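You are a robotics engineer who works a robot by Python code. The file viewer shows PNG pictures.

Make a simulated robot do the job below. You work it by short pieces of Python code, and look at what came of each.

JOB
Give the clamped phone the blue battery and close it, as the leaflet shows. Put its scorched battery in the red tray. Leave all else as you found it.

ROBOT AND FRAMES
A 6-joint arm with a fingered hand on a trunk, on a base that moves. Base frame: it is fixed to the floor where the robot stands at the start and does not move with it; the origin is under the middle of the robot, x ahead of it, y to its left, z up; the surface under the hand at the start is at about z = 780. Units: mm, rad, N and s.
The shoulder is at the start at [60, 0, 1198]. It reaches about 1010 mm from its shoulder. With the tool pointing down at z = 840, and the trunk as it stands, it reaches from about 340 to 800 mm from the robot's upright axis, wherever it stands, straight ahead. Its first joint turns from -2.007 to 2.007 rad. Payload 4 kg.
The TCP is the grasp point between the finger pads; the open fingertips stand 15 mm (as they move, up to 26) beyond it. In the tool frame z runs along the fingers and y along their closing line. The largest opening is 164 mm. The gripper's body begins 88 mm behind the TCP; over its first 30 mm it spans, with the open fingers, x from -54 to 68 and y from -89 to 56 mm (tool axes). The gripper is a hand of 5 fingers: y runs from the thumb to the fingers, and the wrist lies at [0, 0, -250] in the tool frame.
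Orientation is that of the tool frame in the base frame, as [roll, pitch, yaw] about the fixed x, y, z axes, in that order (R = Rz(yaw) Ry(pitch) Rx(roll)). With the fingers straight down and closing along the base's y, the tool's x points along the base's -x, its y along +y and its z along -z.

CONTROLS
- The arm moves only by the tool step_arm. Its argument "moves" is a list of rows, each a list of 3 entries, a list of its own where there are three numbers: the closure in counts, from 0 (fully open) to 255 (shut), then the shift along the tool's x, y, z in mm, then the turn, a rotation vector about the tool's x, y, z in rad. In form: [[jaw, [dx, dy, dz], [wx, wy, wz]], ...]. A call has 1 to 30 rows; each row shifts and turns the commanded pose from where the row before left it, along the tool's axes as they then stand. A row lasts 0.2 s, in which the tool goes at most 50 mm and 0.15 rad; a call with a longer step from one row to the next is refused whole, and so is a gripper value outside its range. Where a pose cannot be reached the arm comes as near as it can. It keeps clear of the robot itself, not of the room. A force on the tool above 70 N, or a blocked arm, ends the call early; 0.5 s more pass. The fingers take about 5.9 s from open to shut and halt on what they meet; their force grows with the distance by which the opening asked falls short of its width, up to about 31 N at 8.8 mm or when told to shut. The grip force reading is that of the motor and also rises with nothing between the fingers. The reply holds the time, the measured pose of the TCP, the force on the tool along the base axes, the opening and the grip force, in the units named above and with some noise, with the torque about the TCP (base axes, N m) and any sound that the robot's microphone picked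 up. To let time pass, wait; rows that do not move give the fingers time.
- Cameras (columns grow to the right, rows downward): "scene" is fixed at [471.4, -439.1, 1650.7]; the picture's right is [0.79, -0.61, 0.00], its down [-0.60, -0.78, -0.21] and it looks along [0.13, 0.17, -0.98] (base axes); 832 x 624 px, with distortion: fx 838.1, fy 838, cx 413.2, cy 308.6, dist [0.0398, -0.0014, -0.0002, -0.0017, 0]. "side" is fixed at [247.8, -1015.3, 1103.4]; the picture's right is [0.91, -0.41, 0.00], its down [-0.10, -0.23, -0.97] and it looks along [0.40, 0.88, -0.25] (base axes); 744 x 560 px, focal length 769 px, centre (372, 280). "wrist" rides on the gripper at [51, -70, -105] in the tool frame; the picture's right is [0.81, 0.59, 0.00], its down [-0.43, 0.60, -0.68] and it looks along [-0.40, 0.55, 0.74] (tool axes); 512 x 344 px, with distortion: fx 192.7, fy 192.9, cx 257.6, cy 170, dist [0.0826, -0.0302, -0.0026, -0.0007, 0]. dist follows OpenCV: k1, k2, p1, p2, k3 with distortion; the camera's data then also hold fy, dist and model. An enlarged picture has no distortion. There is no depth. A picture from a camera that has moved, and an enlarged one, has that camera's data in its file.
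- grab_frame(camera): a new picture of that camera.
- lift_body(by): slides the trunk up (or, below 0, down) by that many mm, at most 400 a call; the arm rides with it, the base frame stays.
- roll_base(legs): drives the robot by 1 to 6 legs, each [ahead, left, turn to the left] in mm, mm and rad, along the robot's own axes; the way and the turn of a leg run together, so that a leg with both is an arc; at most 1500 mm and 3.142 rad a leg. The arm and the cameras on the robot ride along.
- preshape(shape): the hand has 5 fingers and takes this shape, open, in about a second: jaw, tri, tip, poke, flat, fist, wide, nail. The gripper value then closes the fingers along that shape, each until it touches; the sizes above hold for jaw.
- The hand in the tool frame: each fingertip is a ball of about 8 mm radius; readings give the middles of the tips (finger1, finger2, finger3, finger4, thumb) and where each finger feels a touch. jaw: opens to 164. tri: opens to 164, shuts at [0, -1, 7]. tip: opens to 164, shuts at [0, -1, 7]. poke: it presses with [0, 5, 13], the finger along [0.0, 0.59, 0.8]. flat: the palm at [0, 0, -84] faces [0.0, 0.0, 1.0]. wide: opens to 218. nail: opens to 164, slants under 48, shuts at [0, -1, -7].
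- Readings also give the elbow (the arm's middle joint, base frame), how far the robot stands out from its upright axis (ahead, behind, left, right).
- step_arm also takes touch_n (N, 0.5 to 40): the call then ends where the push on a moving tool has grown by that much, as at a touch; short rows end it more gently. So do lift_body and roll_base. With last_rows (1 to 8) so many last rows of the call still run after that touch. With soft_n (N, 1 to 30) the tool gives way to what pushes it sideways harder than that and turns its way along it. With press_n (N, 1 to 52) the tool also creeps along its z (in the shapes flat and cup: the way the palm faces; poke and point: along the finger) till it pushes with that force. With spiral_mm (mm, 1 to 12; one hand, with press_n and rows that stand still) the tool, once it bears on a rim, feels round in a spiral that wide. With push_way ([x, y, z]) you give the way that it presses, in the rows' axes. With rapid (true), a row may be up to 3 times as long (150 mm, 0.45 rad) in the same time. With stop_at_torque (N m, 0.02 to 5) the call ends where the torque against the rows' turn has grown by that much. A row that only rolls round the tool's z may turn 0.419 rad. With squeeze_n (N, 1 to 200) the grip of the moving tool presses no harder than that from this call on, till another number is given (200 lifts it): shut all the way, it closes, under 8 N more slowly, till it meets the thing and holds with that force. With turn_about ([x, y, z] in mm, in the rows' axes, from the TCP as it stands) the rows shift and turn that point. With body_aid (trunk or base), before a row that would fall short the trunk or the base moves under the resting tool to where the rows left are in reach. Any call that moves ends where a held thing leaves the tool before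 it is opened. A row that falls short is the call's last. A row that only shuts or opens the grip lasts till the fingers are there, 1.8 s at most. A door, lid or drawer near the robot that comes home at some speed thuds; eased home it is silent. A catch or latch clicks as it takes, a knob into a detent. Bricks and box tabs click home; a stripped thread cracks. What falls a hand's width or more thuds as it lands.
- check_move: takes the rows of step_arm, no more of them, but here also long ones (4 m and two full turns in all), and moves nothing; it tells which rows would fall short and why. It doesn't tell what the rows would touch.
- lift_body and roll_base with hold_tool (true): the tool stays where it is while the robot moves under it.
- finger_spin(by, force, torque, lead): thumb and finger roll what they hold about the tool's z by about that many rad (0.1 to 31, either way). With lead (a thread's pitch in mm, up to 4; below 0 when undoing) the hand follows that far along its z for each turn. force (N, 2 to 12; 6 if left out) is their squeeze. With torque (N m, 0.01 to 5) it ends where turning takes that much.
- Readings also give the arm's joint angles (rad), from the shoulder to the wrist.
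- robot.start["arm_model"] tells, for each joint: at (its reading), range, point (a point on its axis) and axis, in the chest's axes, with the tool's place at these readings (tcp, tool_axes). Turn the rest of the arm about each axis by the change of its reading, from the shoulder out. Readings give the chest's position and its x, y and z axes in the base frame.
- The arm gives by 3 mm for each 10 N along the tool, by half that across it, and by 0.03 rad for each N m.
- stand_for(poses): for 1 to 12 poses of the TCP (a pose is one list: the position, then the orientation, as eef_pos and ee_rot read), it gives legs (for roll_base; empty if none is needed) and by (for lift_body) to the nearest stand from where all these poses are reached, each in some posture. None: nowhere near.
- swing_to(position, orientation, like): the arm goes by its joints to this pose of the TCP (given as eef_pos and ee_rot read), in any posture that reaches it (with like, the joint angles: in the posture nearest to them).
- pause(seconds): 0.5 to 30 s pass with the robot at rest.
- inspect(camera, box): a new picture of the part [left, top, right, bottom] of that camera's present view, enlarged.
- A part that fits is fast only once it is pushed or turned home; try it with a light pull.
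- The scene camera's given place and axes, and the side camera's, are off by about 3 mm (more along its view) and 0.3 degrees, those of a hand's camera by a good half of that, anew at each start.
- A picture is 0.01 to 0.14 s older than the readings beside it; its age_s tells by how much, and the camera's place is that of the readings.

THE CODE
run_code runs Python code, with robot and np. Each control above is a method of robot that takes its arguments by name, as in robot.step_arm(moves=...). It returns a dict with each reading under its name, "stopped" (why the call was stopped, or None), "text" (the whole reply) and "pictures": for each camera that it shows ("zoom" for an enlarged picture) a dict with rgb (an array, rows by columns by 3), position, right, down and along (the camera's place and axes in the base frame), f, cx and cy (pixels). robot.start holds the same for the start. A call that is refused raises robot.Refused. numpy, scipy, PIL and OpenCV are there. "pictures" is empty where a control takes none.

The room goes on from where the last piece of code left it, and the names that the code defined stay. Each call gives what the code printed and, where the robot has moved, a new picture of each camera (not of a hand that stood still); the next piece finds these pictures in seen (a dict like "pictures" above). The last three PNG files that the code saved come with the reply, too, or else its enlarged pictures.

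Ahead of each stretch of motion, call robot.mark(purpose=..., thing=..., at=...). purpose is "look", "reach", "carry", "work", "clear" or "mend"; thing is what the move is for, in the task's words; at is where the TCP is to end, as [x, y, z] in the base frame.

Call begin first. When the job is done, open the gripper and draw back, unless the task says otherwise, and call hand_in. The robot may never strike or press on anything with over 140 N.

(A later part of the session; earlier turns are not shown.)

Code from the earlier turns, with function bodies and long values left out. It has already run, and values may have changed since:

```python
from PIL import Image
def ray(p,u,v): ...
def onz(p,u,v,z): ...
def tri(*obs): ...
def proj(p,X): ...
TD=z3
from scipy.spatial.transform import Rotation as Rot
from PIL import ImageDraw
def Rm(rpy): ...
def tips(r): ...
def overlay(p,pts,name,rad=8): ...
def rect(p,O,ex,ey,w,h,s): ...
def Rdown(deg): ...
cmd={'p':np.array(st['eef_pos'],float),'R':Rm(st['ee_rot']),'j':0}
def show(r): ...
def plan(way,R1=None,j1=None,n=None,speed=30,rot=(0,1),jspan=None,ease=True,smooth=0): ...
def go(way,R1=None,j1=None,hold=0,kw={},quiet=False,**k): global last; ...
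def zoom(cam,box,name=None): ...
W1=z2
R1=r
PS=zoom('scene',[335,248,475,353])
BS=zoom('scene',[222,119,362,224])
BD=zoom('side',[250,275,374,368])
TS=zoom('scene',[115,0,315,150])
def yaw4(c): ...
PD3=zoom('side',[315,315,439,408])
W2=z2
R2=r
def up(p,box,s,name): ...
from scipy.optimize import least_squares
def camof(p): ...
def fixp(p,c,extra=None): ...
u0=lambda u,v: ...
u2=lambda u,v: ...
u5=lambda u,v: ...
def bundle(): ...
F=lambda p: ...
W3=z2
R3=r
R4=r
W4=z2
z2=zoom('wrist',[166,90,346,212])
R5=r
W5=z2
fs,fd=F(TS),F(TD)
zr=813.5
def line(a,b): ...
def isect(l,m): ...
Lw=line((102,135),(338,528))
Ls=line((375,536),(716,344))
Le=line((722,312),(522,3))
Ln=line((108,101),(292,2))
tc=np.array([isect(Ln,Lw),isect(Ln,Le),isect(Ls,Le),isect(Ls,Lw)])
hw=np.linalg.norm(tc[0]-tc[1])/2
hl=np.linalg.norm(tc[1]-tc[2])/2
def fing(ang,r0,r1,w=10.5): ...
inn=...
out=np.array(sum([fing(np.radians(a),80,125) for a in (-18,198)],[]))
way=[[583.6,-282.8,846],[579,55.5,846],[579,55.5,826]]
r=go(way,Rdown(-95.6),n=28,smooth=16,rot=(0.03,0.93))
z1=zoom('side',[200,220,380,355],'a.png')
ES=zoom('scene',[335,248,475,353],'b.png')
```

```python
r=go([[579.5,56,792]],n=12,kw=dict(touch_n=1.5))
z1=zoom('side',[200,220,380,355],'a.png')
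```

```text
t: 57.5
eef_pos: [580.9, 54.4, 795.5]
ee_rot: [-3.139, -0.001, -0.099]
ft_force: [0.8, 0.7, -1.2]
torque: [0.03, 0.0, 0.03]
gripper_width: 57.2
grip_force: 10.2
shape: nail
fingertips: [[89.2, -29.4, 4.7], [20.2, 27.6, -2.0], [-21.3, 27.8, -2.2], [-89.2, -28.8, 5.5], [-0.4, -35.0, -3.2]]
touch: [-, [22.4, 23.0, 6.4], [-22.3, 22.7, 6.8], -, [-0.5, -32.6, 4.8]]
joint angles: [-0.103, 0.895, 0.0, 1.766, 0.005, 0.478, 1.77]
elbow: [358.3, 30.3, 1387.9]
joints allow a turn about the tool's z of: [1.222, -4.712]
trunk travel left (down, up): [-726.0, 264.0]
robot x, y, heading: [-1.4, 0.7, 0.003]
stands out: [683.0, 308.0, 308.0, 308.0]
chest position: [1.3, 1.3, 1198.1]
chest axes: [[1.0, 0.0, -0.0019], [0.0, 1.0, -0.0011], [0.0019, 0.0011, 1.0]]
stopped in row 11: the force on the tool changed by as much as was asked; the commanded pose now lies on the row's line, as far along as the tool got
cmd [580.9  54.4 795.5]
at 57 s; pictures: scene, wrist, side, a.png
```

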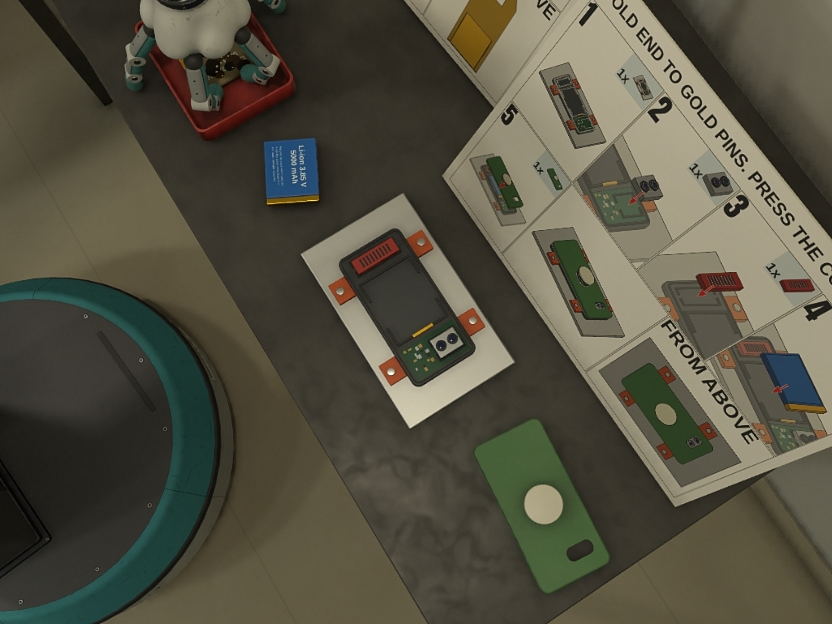

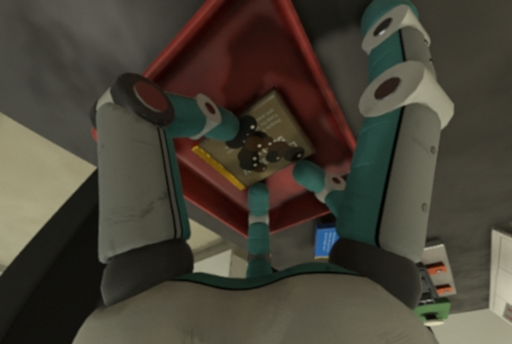

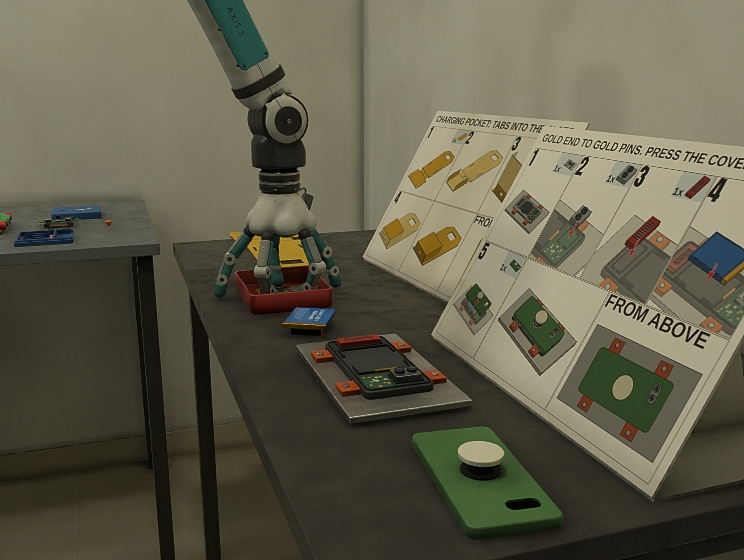

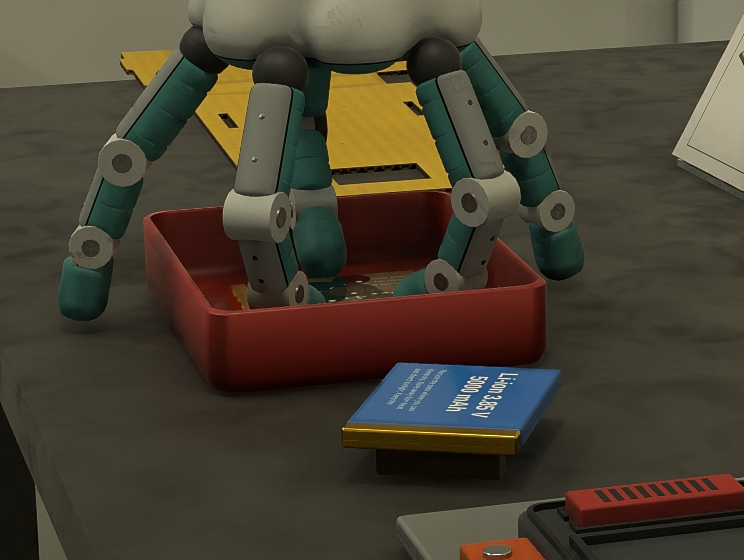

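```python
print(tri((F(BS),271,509),(F(BD),198,291)),tri((F(BS),574,484),(F(BD),451,297)))
cb=[onz(F(BS),*uv,800.0) for uv in [(248,137),(555,113),(577,485),(268,510)]]
BC=np.mean(cb,0);BY=float(np.mean(yaw4(cb)));print(BC,BY)
bay=[onz(F(ES),*uv,802.5) for uv in [(158,222),(433,56),(657,397),(377,571)]]
print(np.mean(bay,0),yaw4(bay),[np.linalg.norm(bay[i]-bay[i-1]) for i in range(4)])
bayo=[onz(F(ES),*uv,802.5) for uv in [(138,218),(437,38),(674,403),(373,590)]]
print(np.mean(bayo,0),yaw4(bayo),[np.linalg.norm(bayo[i]-bayo[i-1]) for i in range(4)])
gb=BC+4.0*Rdown(BY)[:,1]
cmd['p']=np.array([580.2,54.8,795.5])
robot.mark(purpose='clear',thing='scorched battery',at=[580,55,845])
r=go([cmd['p']+[0,0,1]],j1=156,n=2,quiet=True)
r=go([[580.2,54.8,838]],j1=150,n=5,quiet=True)
robot.mark(purpose='reach',thing='blue battery',at=[float(gb[0]),float(gb[1]),805])
r=go([[580,45,850],[gb[0],gb[1],850],[gb[0],gb[1],823]],Rdown(BY),n=17,smooth=20)
z1=zoom('side',[250,270,374,363]);overlay(F(z1),tips(r),'a.png')
z2=zoom('wrist',[166,80,346,202]);
im=Image.fromarray(z2['rgb']).resize((1024,692),Image.BICUBIC);d=ImageDraw.Draw(im)
d.polygon([tuple(proj(F(z2),c)*2+.5) for c in cb],outline=(255,0,0));im.save('b.png')
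```

```text
(array([ 526.92, -112.26,  799.23]), [0.0, 0.0]) (array([ 572.87, -141.92,  800.56]), [0.4, 0.4])
[568.81 -97.24 800.  ] -32.595
[ 577.98 -282.9   802.5 ] [-5.35, -5.13, -5.47, -4.96] [np.float64(72.7495099832822), np.float64(56.60282685803172), np.float64(72.53186345669644), np.float64(57.25643864477356)]
[ 577.82 -282.89  802.5 ] [-5.41, -5.16, -5.27, -5.28] [np.float64(77.6632283177568), np.float64(61.524638602212804), np.float64(77.39840887483301), np.float64(61.51170279665125)]
t: 64.3
eef_pos: [570.6, -100.1, 822.3]
ee_rot: [3.14, 0.004, 1.006]
ft_force: [0.1, 1.1, 0.1]
torque: [0.03, -0.02, -0.04]
gripper_width: 67.3
grip_force: 0.1
shape: nail
fingertips: [[111.9, -36.4, -10.9], [24.6, 33.6, 3.5], [-25.4, 33.1, 3.3], [-112.7, -37.3, -11.2], [0.3, -41.4, 3.3]]
joint angles: [0.192, 0.831, 0.0, 1.798, -0.005, 0.511, 0.377]
elbow: [339.6, -56.3, 1407.8]
joints allow a turn about the tool's z of: [2.618, -3.316]
trunk travel left (down, up): [-726.0, 264.0]
robot x, y, heading: [-1.4, 0.7, 0.003]
stands out: [653.0, 308.0, 308.0, 308.0]
chest position: [2.7, 0.7, 1197.5]
chest axes: [[1.0, 0.0, -0.0018], [0.0, 1.0, -0.0004], [0.0018, 0.0004, 1.0]]
cmd [572.18 -99.4  823.  ]
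at 64 s; pictures: scene, wrist, side, a.png, b.png
```

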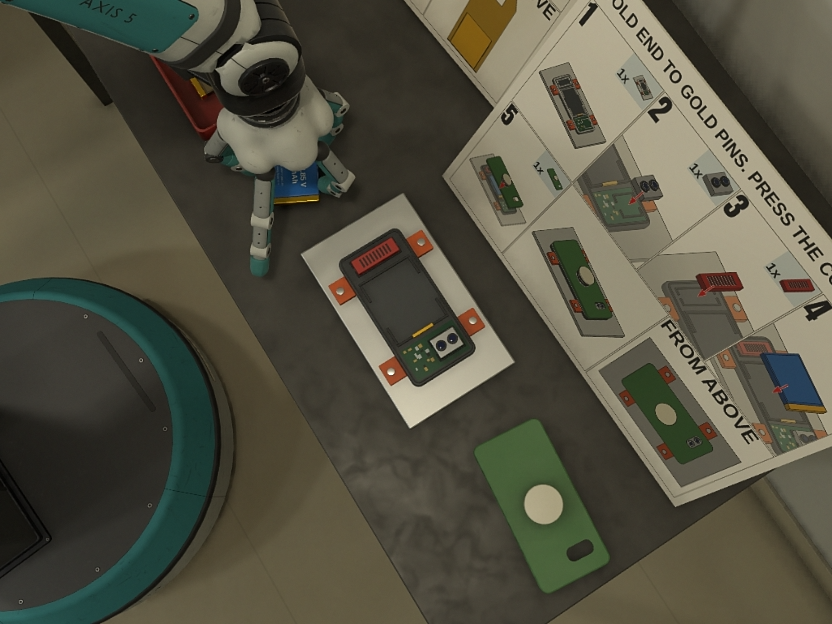

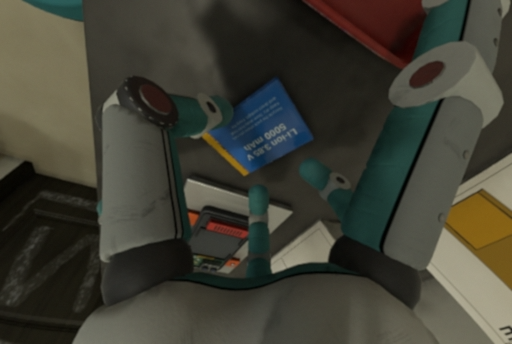

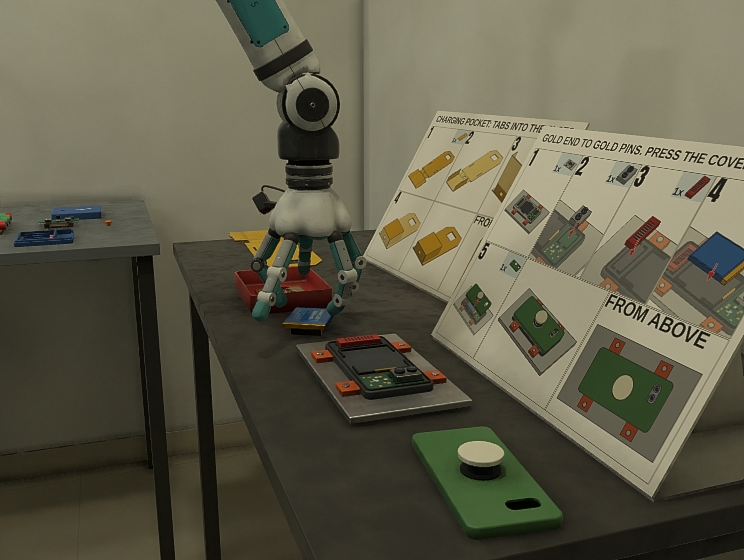

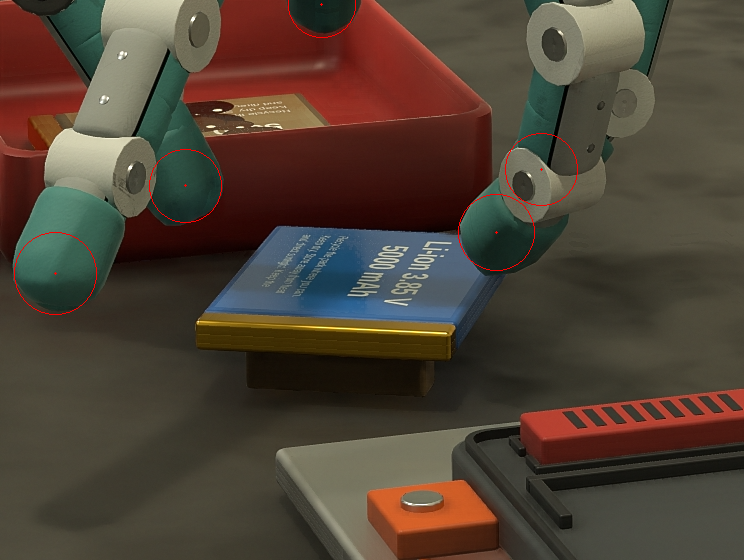

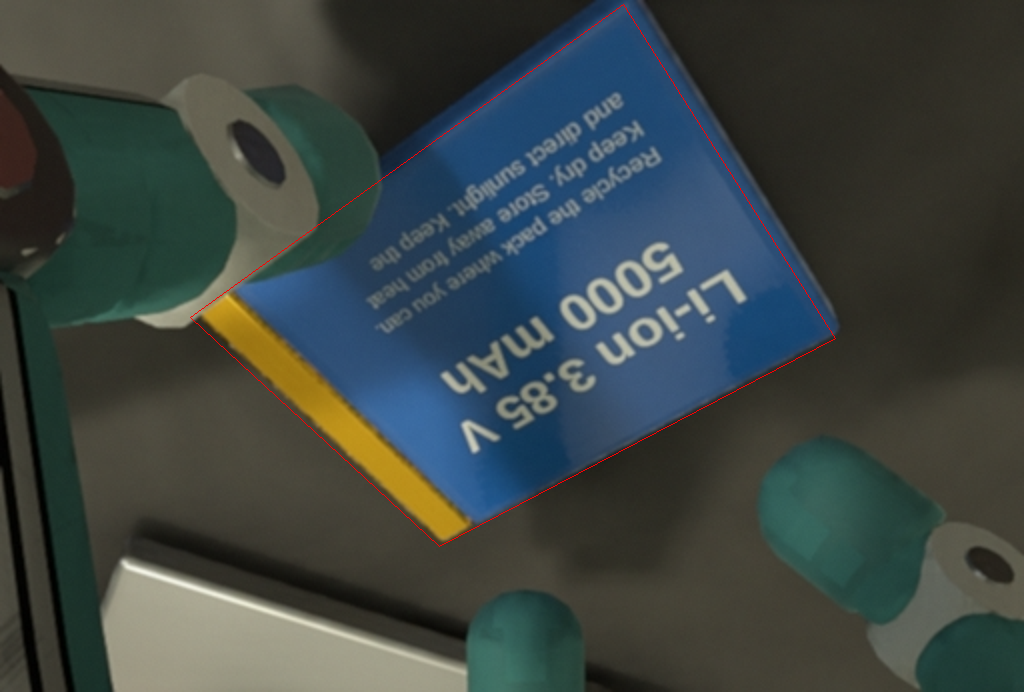

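```python
W7=z2;R7=r
r=go([[573.8,-97.1,805.3]],j1=150,n=6)
z1=zoom('side',[250,270,374,363]);overlay(F(z1),tips(r),'a.png')
def wover(r,polys,name,box=[166,80,346,202]):
    z2=zoom('wrist',box)
    im=Image.fromarray(z2['rgb']).resize((1024,692),Image.BICUBIC);d=ImageDraw.Draw(im)
    for c,col in zip(polys,[(255,0,0),(0,255,0),(255,255,0)]): d.polygon([tuple(proj(F(z2),q)*2+.5) for q in c],outline=col)
    im.save(name);return z2
z2=wover(r,[cb],'b.png',[166,75,356,203])
print(Rm(r['ee_rot']).T@(BC-r['eef_pos']))
```

```text
t: 65.7
eef_pos: [573.3, -98.3, 805.8]
ee_rot: [-3.141, 0.004, 1.006]
ft_force: [-0.2, 0.2, -0.3]
torque: [-0.05, 0.02, 0.02]
gripper_width: 67.3
grip_force: 0.1
shape: nail
fingertips: [[111.9, -36.4, -10.9], [24.6, 33.6, 3.5], [-25.4, 33.1, 3.3], [-112.7, -37.3, -11.2], [0.3, -41.4, 3.3]]
joint angles: [0.188, 0.871, 0.0, 1.778, -0.005, 0.49, 0.382]
elbow: [347.4, -54.1, 1399.1]
joints allow a turn about the tool's z of: [2.618, -3.316]
trunk travel left (down, up): [-726.0, 264.0]
robot x, y, heading: [-1.4, 0.7, 0.003]
stands out: [654.0, 308.0, 308.0, 308.0]
chest position: [2.9, 0.7, 1197.5]
chest axes: [[1.0, 0.0, -0.0019], [0.0, 1.0, -0.0004], [0.0019, 0.0004, 1.0]]
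cmd [573.8 -97.1 805.3]
[-1.49 -4.36  5.81]
at 66 s; pictures: scene, wrist, side, a.png, b.png
```

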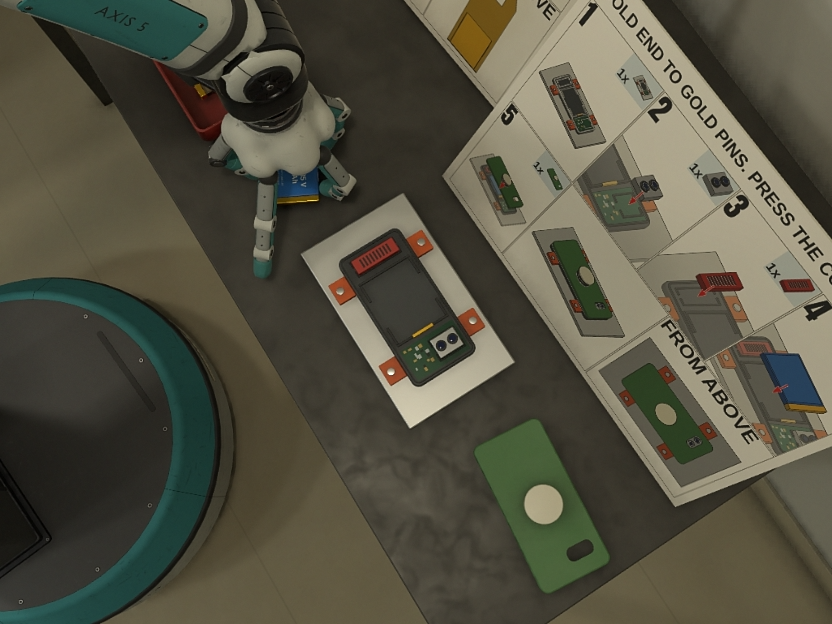

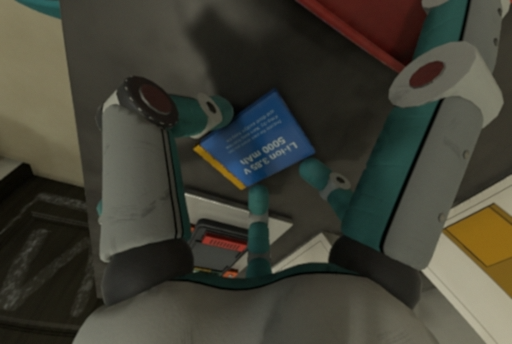

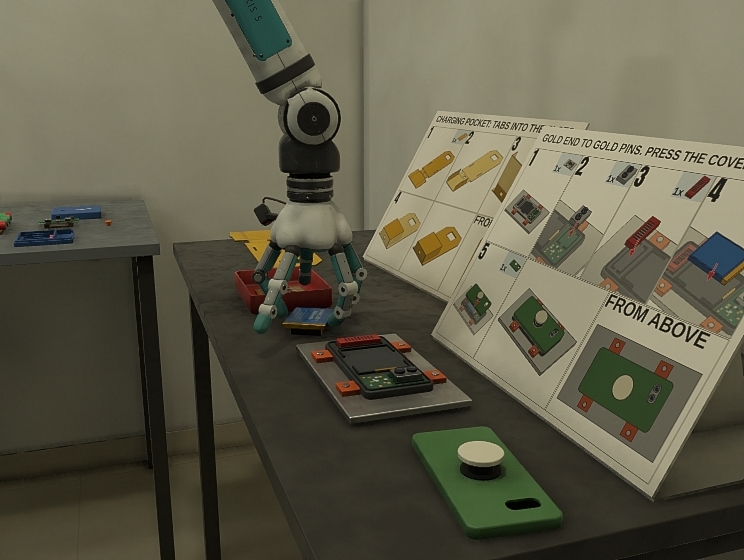

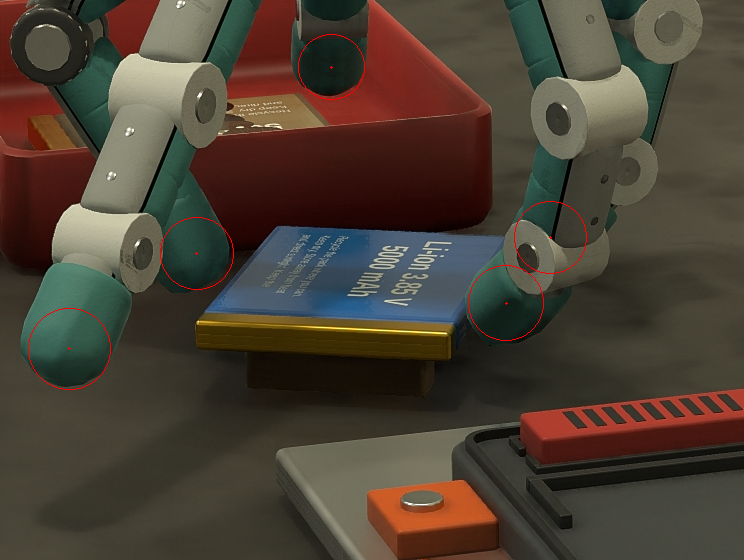

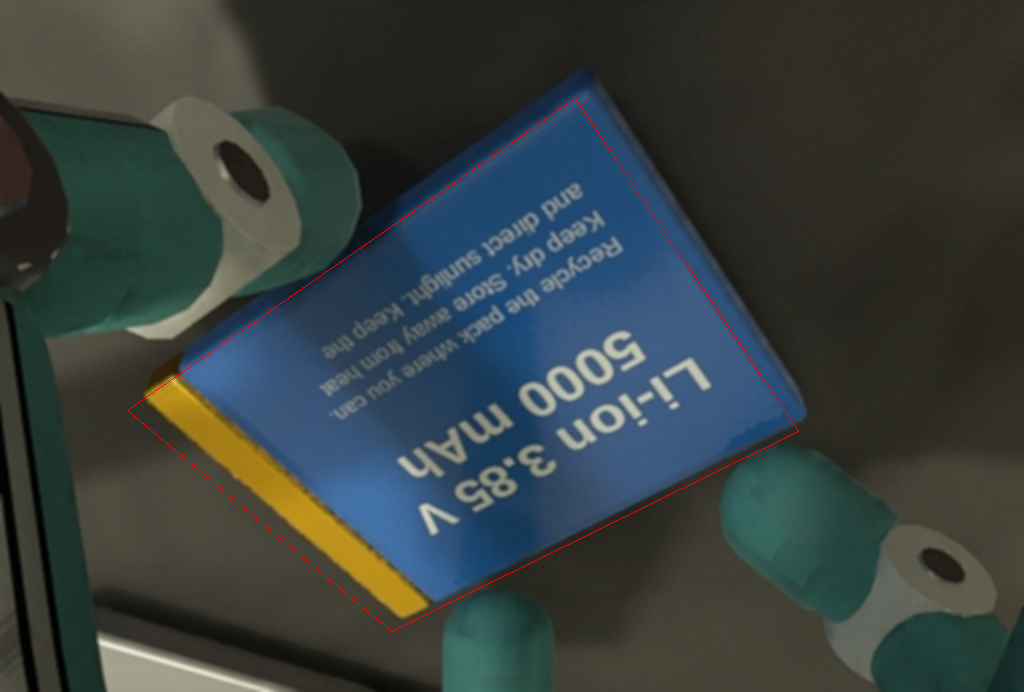

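```python
W8=z2;R8=r
def toolcam(p,r):
    "wrist picture with its camera given in the tool frame"
    q=dict(p);q.update(TCAM);return q
A=np.mean([Rm(rr['ee_rot']).T@np.column_stack([F(w)['right'],F(w)['down'],F(w)['along'],F(w)['position']-rr['eef_pos']]) for w,rr in [(W1,R1),(W2,R2),(W3,R3),(W4,R4),(W5,R5),(W7,R7),(W8,R8)]],0)
TCAM=dict(right=A[:,0],down=A[:,1],along=A[:,2],position=A[:,3]);print(A)
def bpose(p,uvs,L=71.0,Wd=55.3):
    q=toolcam(p,None);M=np.array([[L/2,-Wd/2,0],[L/2,Wd/2,0],[-L/2,Wd/2,0],[-L/2,-Wd/2,0]])
    def res(x):
        X=M@Rot.from_rotvec([0,0,x[3]]).as_matrix().T+x[:3]
        return np.concatenate([proj(q,a)-uv for a,uv in zip(X,uvs) if uv is not None])
    s=least_squares(res,[0,-4,6,0]);return s.x*[1,1,1,57.3],s.fun
print(bpose(W8,[u2(592,88),u2(807,414),u2(403,620),u2(145,393)]))
print(bpose(W5,[(311,2),(427,166),(217,284),(75,167)]))
print(bpose(W7,[None,u2(840,328),u2(445,543),u2(200,310)]),Rm(R7['ee_rot']).T@(BC-R7['eef_pos']))
print(Rm(R5['ee_rot']).T@(np.array([578.35,-283.2,806.6])-R5['eef_pos']))
```

```text
[[   0.81   -0.43   -0.4    52.57]
 [   0.59    0.6     0.55  -72.39]
 [   0.     -0.68    0.74 -107.26]]
(array([-0.34, -3.35,  8.35,  0.38]), array([ 0.04, -0.89, -0.29,  1.19,  0.15, -1.27,  0.11,  0.98]))
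(array([ 0.62, -4.1 ,  7.26, -1.03]), array([-2.45, -3.56,  0.41,  5.77, -0.24, -1.94,  2.87,  0.34]))
(array([ 2.09, -2.93, 24.98,  0.04]), array([ 0.1 ,  0.66,  0.7 , -1.14, -0.68,  0.3 ])) [ 1.54 -3.08 22.29]
[-0.87 -5.23  5.06]
at 66 s; pictures: none, as the robot has not moved
```

```python
r=go([cmd['p']+[0,0,-2.6]],j1=150,n=2,hold=1,quiet=True);print(r['eef_pos'])
r=go([cmd['p']],j1=170,n=2,kw=dict(squeeze_n=12))
ok=r['grip_force']>5 and r.get('touch') is not None
print(r.get('touch'))
if ok:
    robot.mark(purpose='carry',thing='blue battery',at=[582,-283.3,810])
    r=go([cmd['p']+[0,0,28]],n=6)
z1=zoom('side',[250,255,374,348]);overlay(F(z1),tips(r),'a.png')
z2=wover(r,[],'b.png',[166,75,356,203])
```

```text
[572.5, -97.4, 803.3]
t: 68.1
eef_pos: [572.6, -97.4, 803.6]
ee_rot: [-3.141, 0.004, 1.006]
ft_force: [-0.4, -0.6, -0.4]
mean force: [0.08, 0.09, 0.92]
torque: [-0.02, -0.01, 0.0]
gripper_width: 55.0
grip_force: 4.9
shape: nail
fingertips: [[100.2, -33.3, -0.5], [19.3, 28.1, -3.1], [-18.6, 27.9, -4.0], [-100.0, -32.8, 0.2], [0.1, -36.7, -1.8]]
touch: [-, [19.6, 22.6, 5.0], [-20.0, 22.5, 3.8], -, [-1.1, -33.6, 5.9]]
joint angles: [0.188, 0.878, 0.0, 1.775, -0.003, 0.489, 0.38]
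elbow: [350.4, -58.6, 1394.8]
joints allow a turn about the tool's z of: [2.618, -3.316]
trunk travel left (down, up): [-726.0, 264.0]
robot x, y, heading: [-1.4, 0.7, 0.003]
stands out: [655.0, 308.0, 308.0, 308.0]
chest position: [2.8, 0.7, 1197.5]
chest axes: [[1.0, 0.0, -0.0018], [0.0, 1.0, -0.0004], [0.0018, 0.0004, 1.0]]
cmd [573.8 -97.1 802.7]
[None, [19.6, 22.6, 5.0], [-20.0, 22.5, 3.8], None, [-1.1, -33.6, 5.9]]
at 68 s; pictures: scene, wrist, side, a.png, b.png
```

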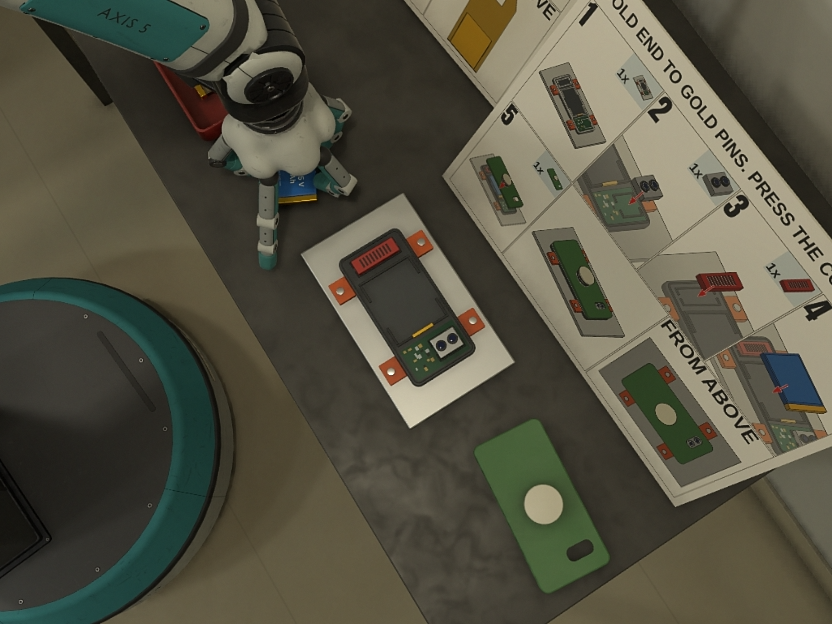

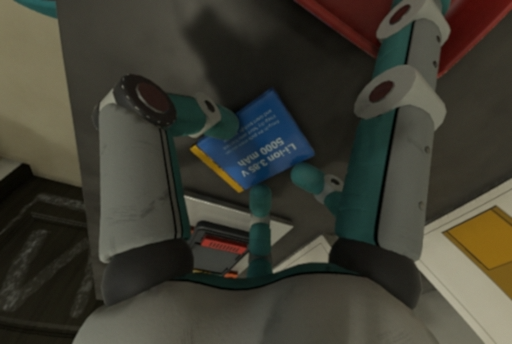

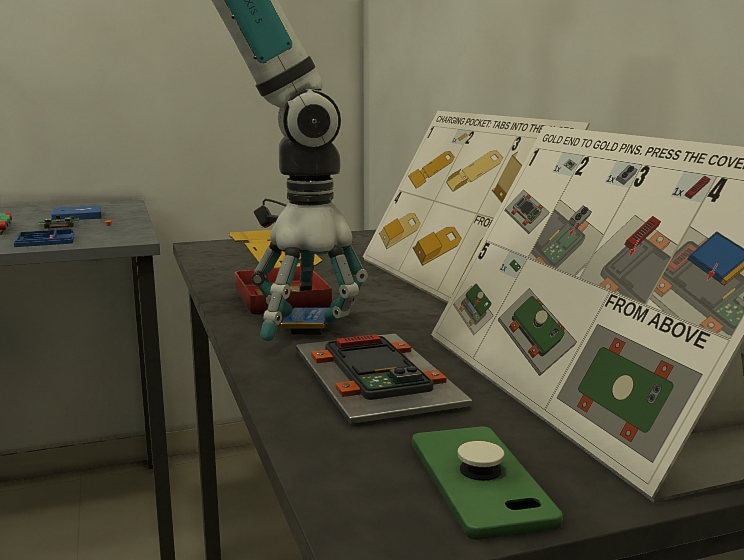

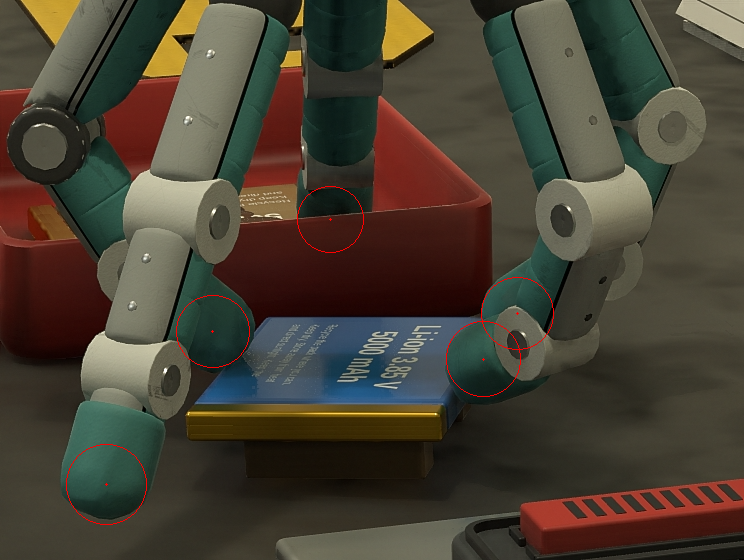

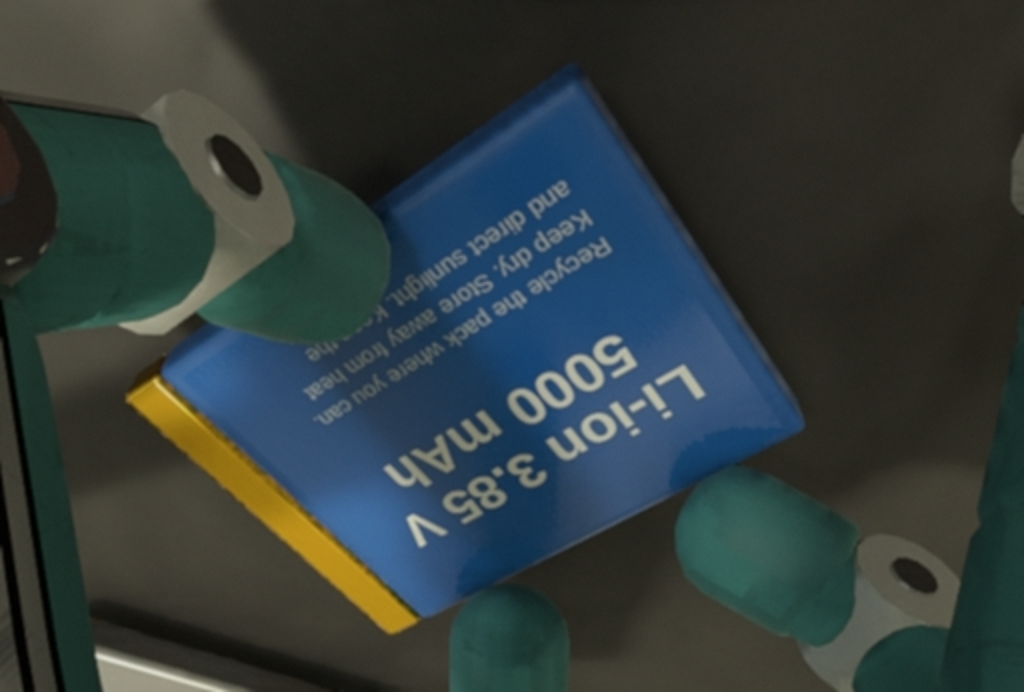

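```python
r=go([cmd['p']],j1=175,n=1,kw=dict(squeeze_n=10))
if r['grip_force']>5 and r.get('touch') is not None:
    robot.mark(purpose='carry',thing='blue battery',at=[582,-283.3,810])
    r=go([cmd['p']+[0,0,28]],n=6)
z1=zoom('side',[250,255,374,348]);overlay(F(z1),tips(r),'a.png')
z2=wover(r,[],'b.png',[166,75,356,203])
```

```text
t: 68.8
eef_pos: [572.5, -97.4, 803.6]
ee_rot: [-3.141, 0.004, 1.006]
ft_force: [-0.9, -0.9, 0.4]
mean force: [0.21, -0.06, 0.17]
torque: [-0.02, 0.01, 0.0]
gripper_width: 54.0
grip_force: 10.1
shape: nail
fingertips: [[96.8, -31.4, 1.9], [18.6, 28.2, -4.6], [-18.6, 27.9, -4.0], [-96.4, -31.3, 1.8], [0.1, -36.7, -1.8]]
touch: [-, [21.2, 22.0, 4.2], [-19.9, 22.2, 3.4], -, [0.3, -33.8, 5.5]]
joint angles: [0.188, 0.878, 0.0, 1.777, -0.005, 0.487, 0.382]
elbow: [349.2, -56.1, 1391.9]
joints allow a turn about the tool's z of: [2.618, -3.316]
trunk travel left (down, up): [-726.0, 264.0]
robot x, y, heading: [-1.4, 0.7, 0.003]
stands out: [655.0, 308.0, 308.0, 308.0]
chest position: [2.8, 0.7, 1197.5]
chest axes: [[1.0, 0.0, -0.0019], [0.0, 1.0, -0.0004], [0.0019, 0.0004, 1.0]]
cmd [573.8 -97.1 802.7]
t: 70.4
eef_pos: [573.3, -99.7, 831.3]
ee_rot: [3.14, 0.004, 1.006]
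ft_force: [-0.2, -0.1, -0.5]
torque: [-0.01, -0.02, -0.02]
gripper_width: 54.0
grip_force: 9.5
shape: nail
fingertips: [[96.5, -31.4, 2.1], [21.5, 28.9, -3.7], [-19.4, 27.1, -3.8], [-94.7, -31.2, 2.8], [0.2, -36.0, -3.1]]
touch: [-, [21.8, 22.3, 4.2], [-21.4, 21.5, 3.4], -, [-0.6, -34.1, 6.0]]
joint angles: [0.19, 0.813, 0.0, 1.801, -0.005, 0.525, 0.379]
elbow: [337.2, -53.2, 1411.7]
joints allow a turn about the tool's z of: [2.618, -3.316]
trunk travel left (down, up): [-726.0, 264.0]
robot x, y, heading: [-1.4, 0.7, 0.003]
stands out: [656.0, 308.0, 308.0, 308.0]
chest position: [2.8, 0.7, 1197.5]
chest axes: [[1.0, 0.0, -0.0018], [0.0, 1.0, -0.0004], [0.0018, 0.0004, 1.0]]
cmd [573.8 -97.1 830.7]
at 70 s; pictures: scene, wrist, side, a.png, b.png
```

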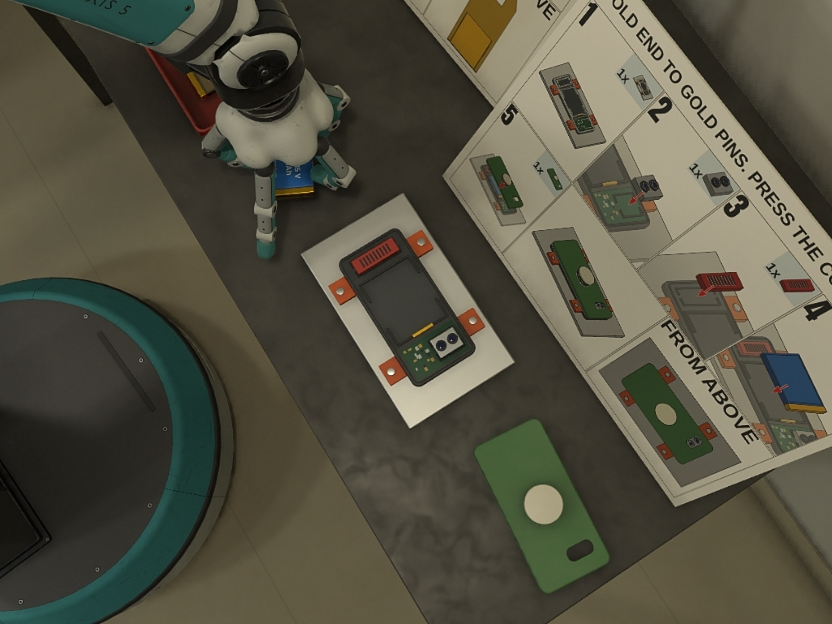

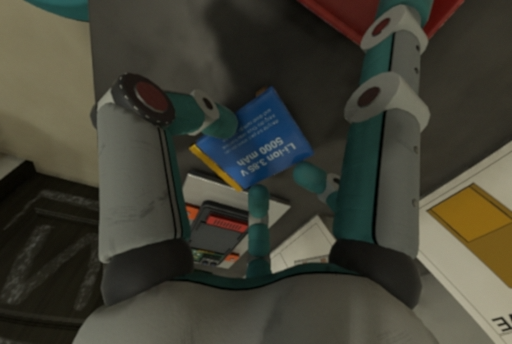

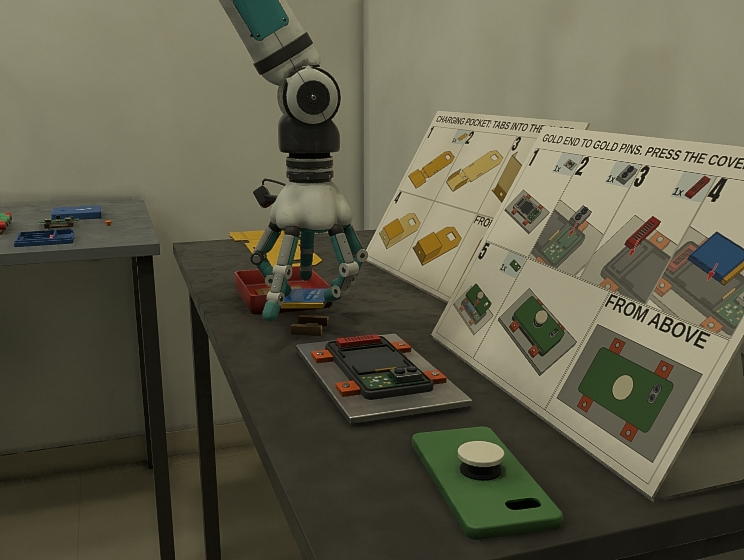

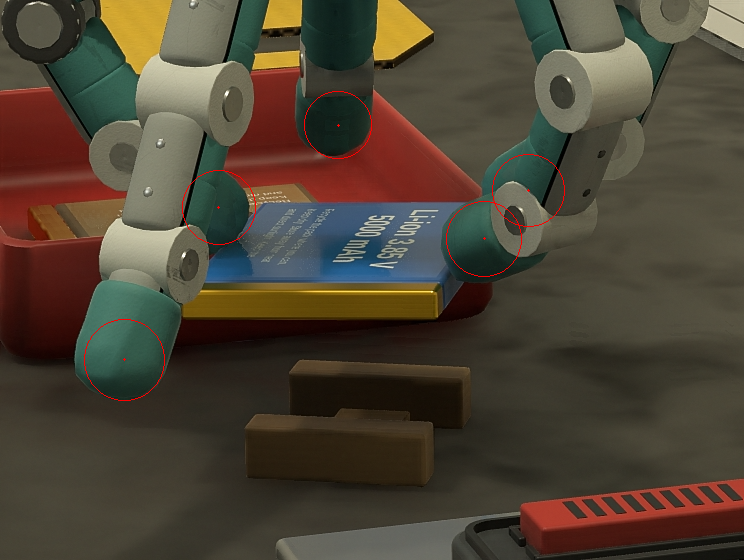

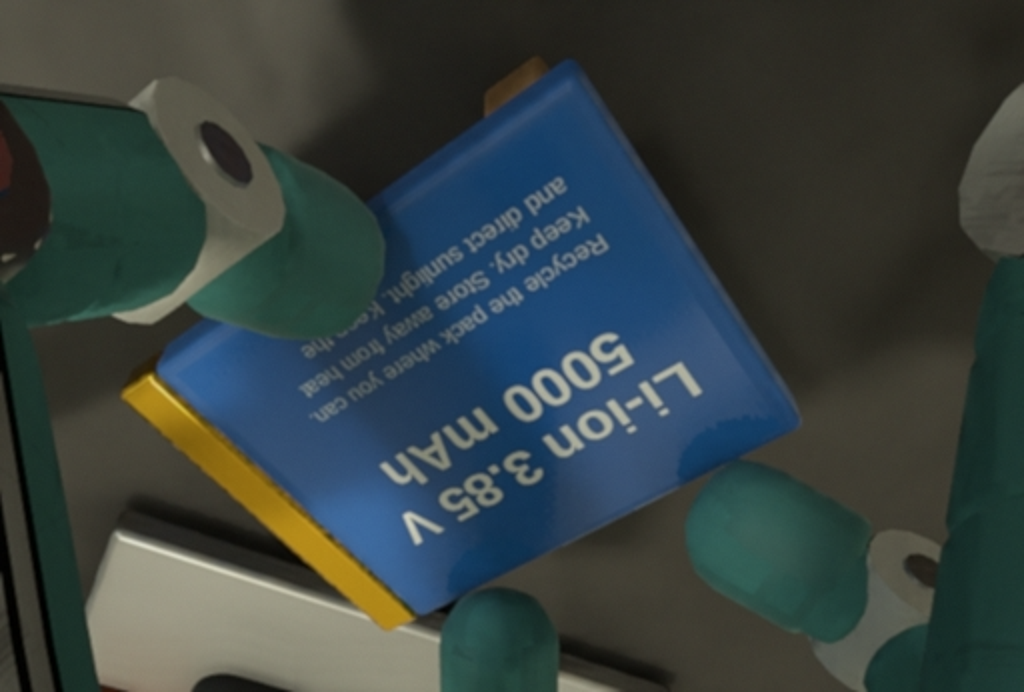

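```python
W9=z2;R9=r
bp,e=bpose(W9,[u2(582,77),u2(803,426),u2(389,631),u2(122,396)]);print(bp,e)
BAY=np.array([577.9,-282.9,806.6])
Rb=Rdown(-5.25)@Rot.from_rotvec([0.02,0,0]).as_matrix()
tg=BAY-Rb@np.array([bp[0]-0.5,bp[1]-0.5,3.0]);print(tg)
robot.mark(purpose='carry',thing='blue battery',at=[float(v) for v in tg])
r=go([[575,-130,840],[tg[0],tg[1],840],[tg[0],tg[1],818.5]],Rb,n=17,smooth=20,rot=(0.05,0.9))
z1=zoom('side',[315,315,439,408],'a.png')
z2=wover(r,[],'b.png',[166,75,356,203])
z3=zoom('scene',[335,248,475,353],'c.png')
```

```text
[-0.21 -6.34  3.89  0.75] [ 0.62  1.13  0.73 -1.13 -0.3  -1.64 -1.25  1.04]
[ 584.83 -282.82  809.46]
t: 74.9
eef_pos: [582.9, -281.0, 819.4]
ee_rot: [-3.121, -0.003, 1.477]
ft_force: [0.1, 0.0, -0.1]
torque: [0.01, 0.03, -0.04]
gripper_width: 55.0
grip_force: 9.7
shape: nail
fingertips: [[96.5, -31.4, 2.1], [21.1, 27.6, -3.0], [-20.8, 27.8, -3.5], [-94.7, -31.2, 2.8], [0.0, -35.7, -4.1]]
touch: [-, [23.0, 22.7, 5.8], [-22.8, 22.2, 4.2], -, [-4.2, -33.2, 5.2]]
joint angles: [0.494, 0.979, 0.0, 1.489, -0.005, 0.691, -0.398]
elbow: [338.1, -149.3, 1364.1]
joints allow a turn about the tool's z of: [3.316, -2.618]
trunk travel left (down, up): [-726.0, 264.0]
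robot x, y, heading: [-1.4, 0.7, 0.003]
stands out: [659.0, 308.0, 308.0, 387.0]
chest position: [1.6, -1.7, 1197.0]
chest axes: [[1.0, 0.0, -0.0019], [0.0, 1.0, 0.0003], [0.0019, -0.0003, 1.0]]
cmd [ 584.83 -282.82  818.5 ]
at 75 s; pictures: scene, wrist, side, a.png, b.png, c.png
```

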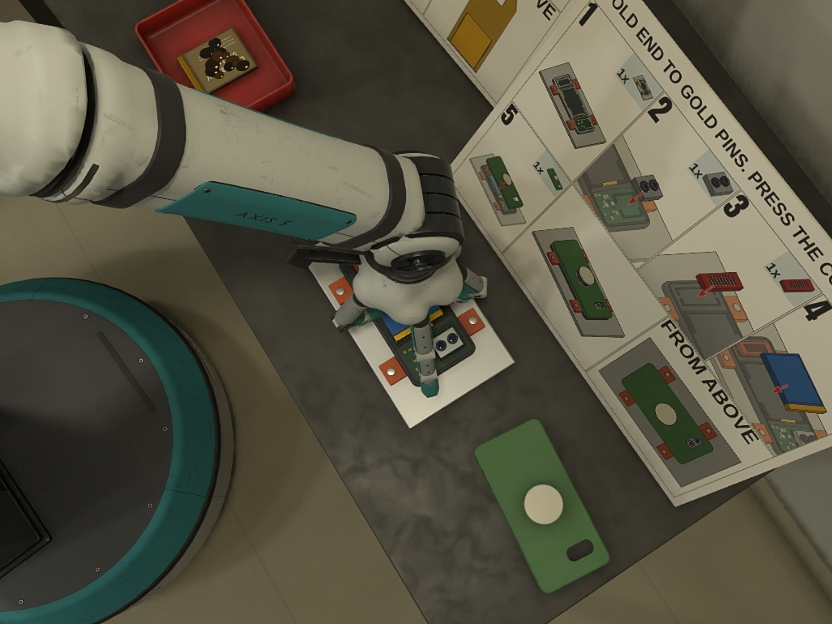

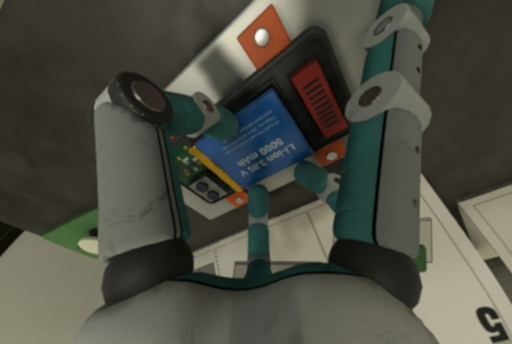

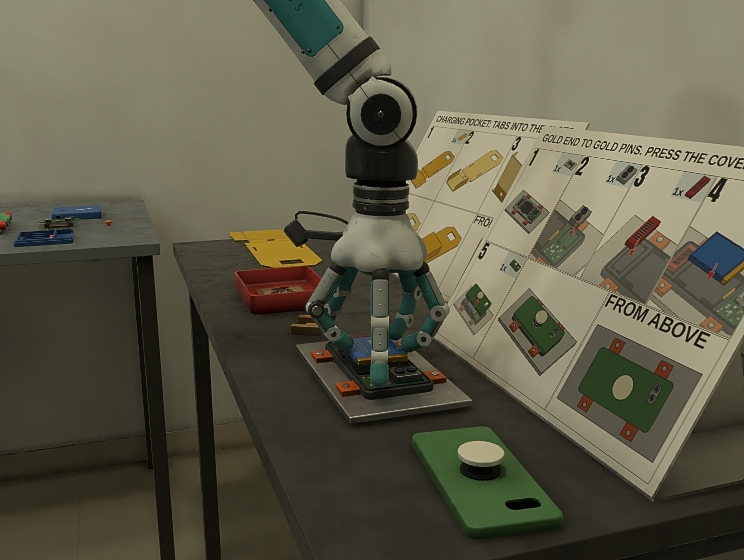

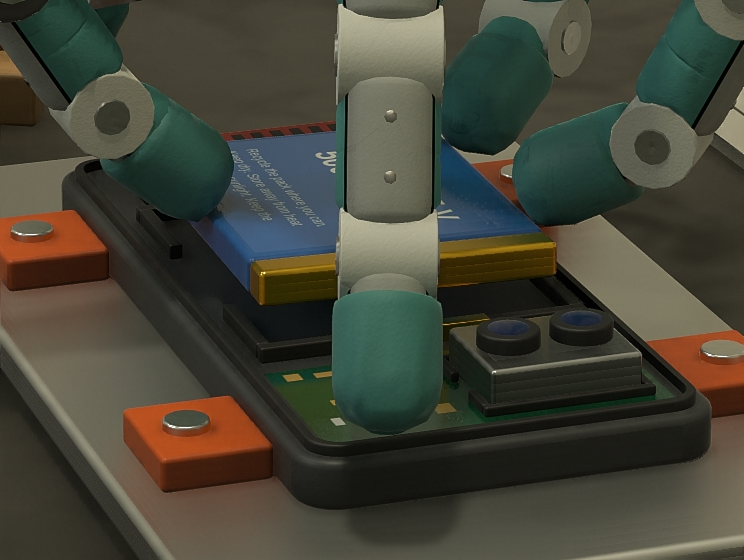

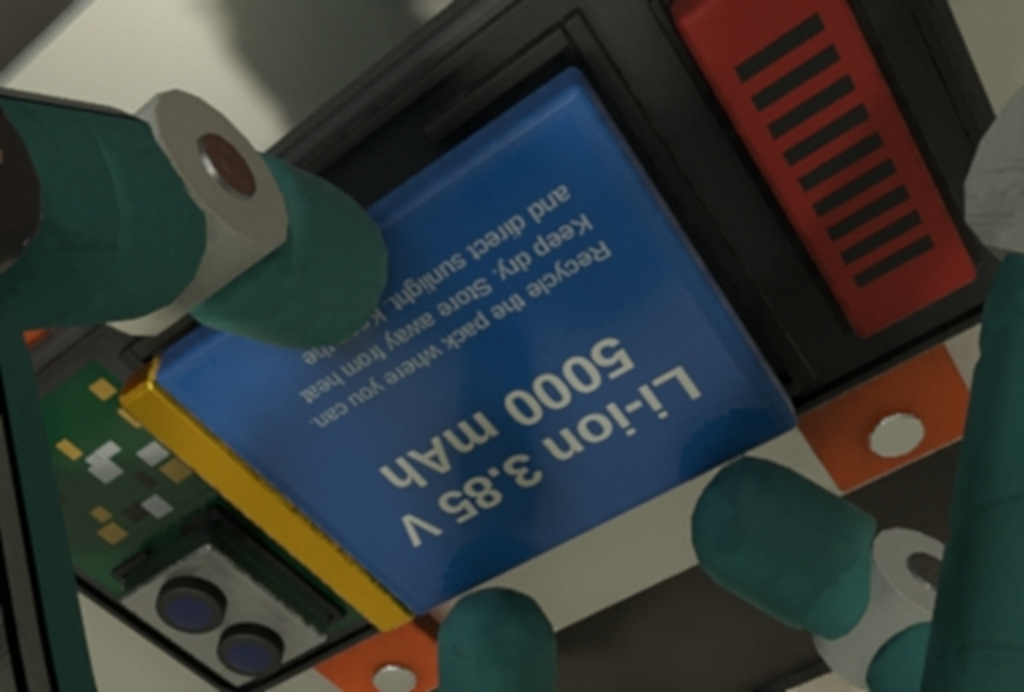

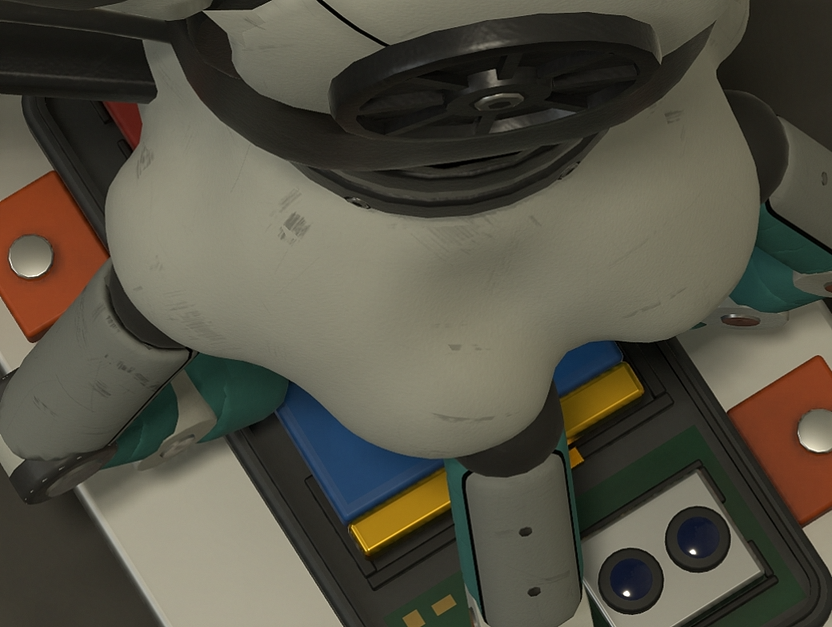

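```python
HD1,HW1,HS1,R10=z1,z2,z3,r
def tiles(items,name,half=25,s=8):
    rows=[]
    for row in items:
        ims=[]
        for p,u,v in row:
            im=Image.fromarray(p['rgb']).crop((u-half,v-half,u+half,v+half)).resize((2*half*s,)*2,Image.BICUBIC)
            im=Image.fromarray((255*(np.array(im)/255.)**0.7).astype(np.uint8));ims.append(np.array(im))
        rows.append(np.hstack(ims))
    Image.fromarray(np.vstack(rows)).save(name)
tiles([[(PS,381,555),(PS,642,390),(PD3,272,322),(PD3,556,285)],[(HS1,367,552),(HS1,635,387),(HD1,262,272),(HD1,548,241)]],'a.png',half=22,s=8)
```

```text
at 75 s; pictures: a.png
```

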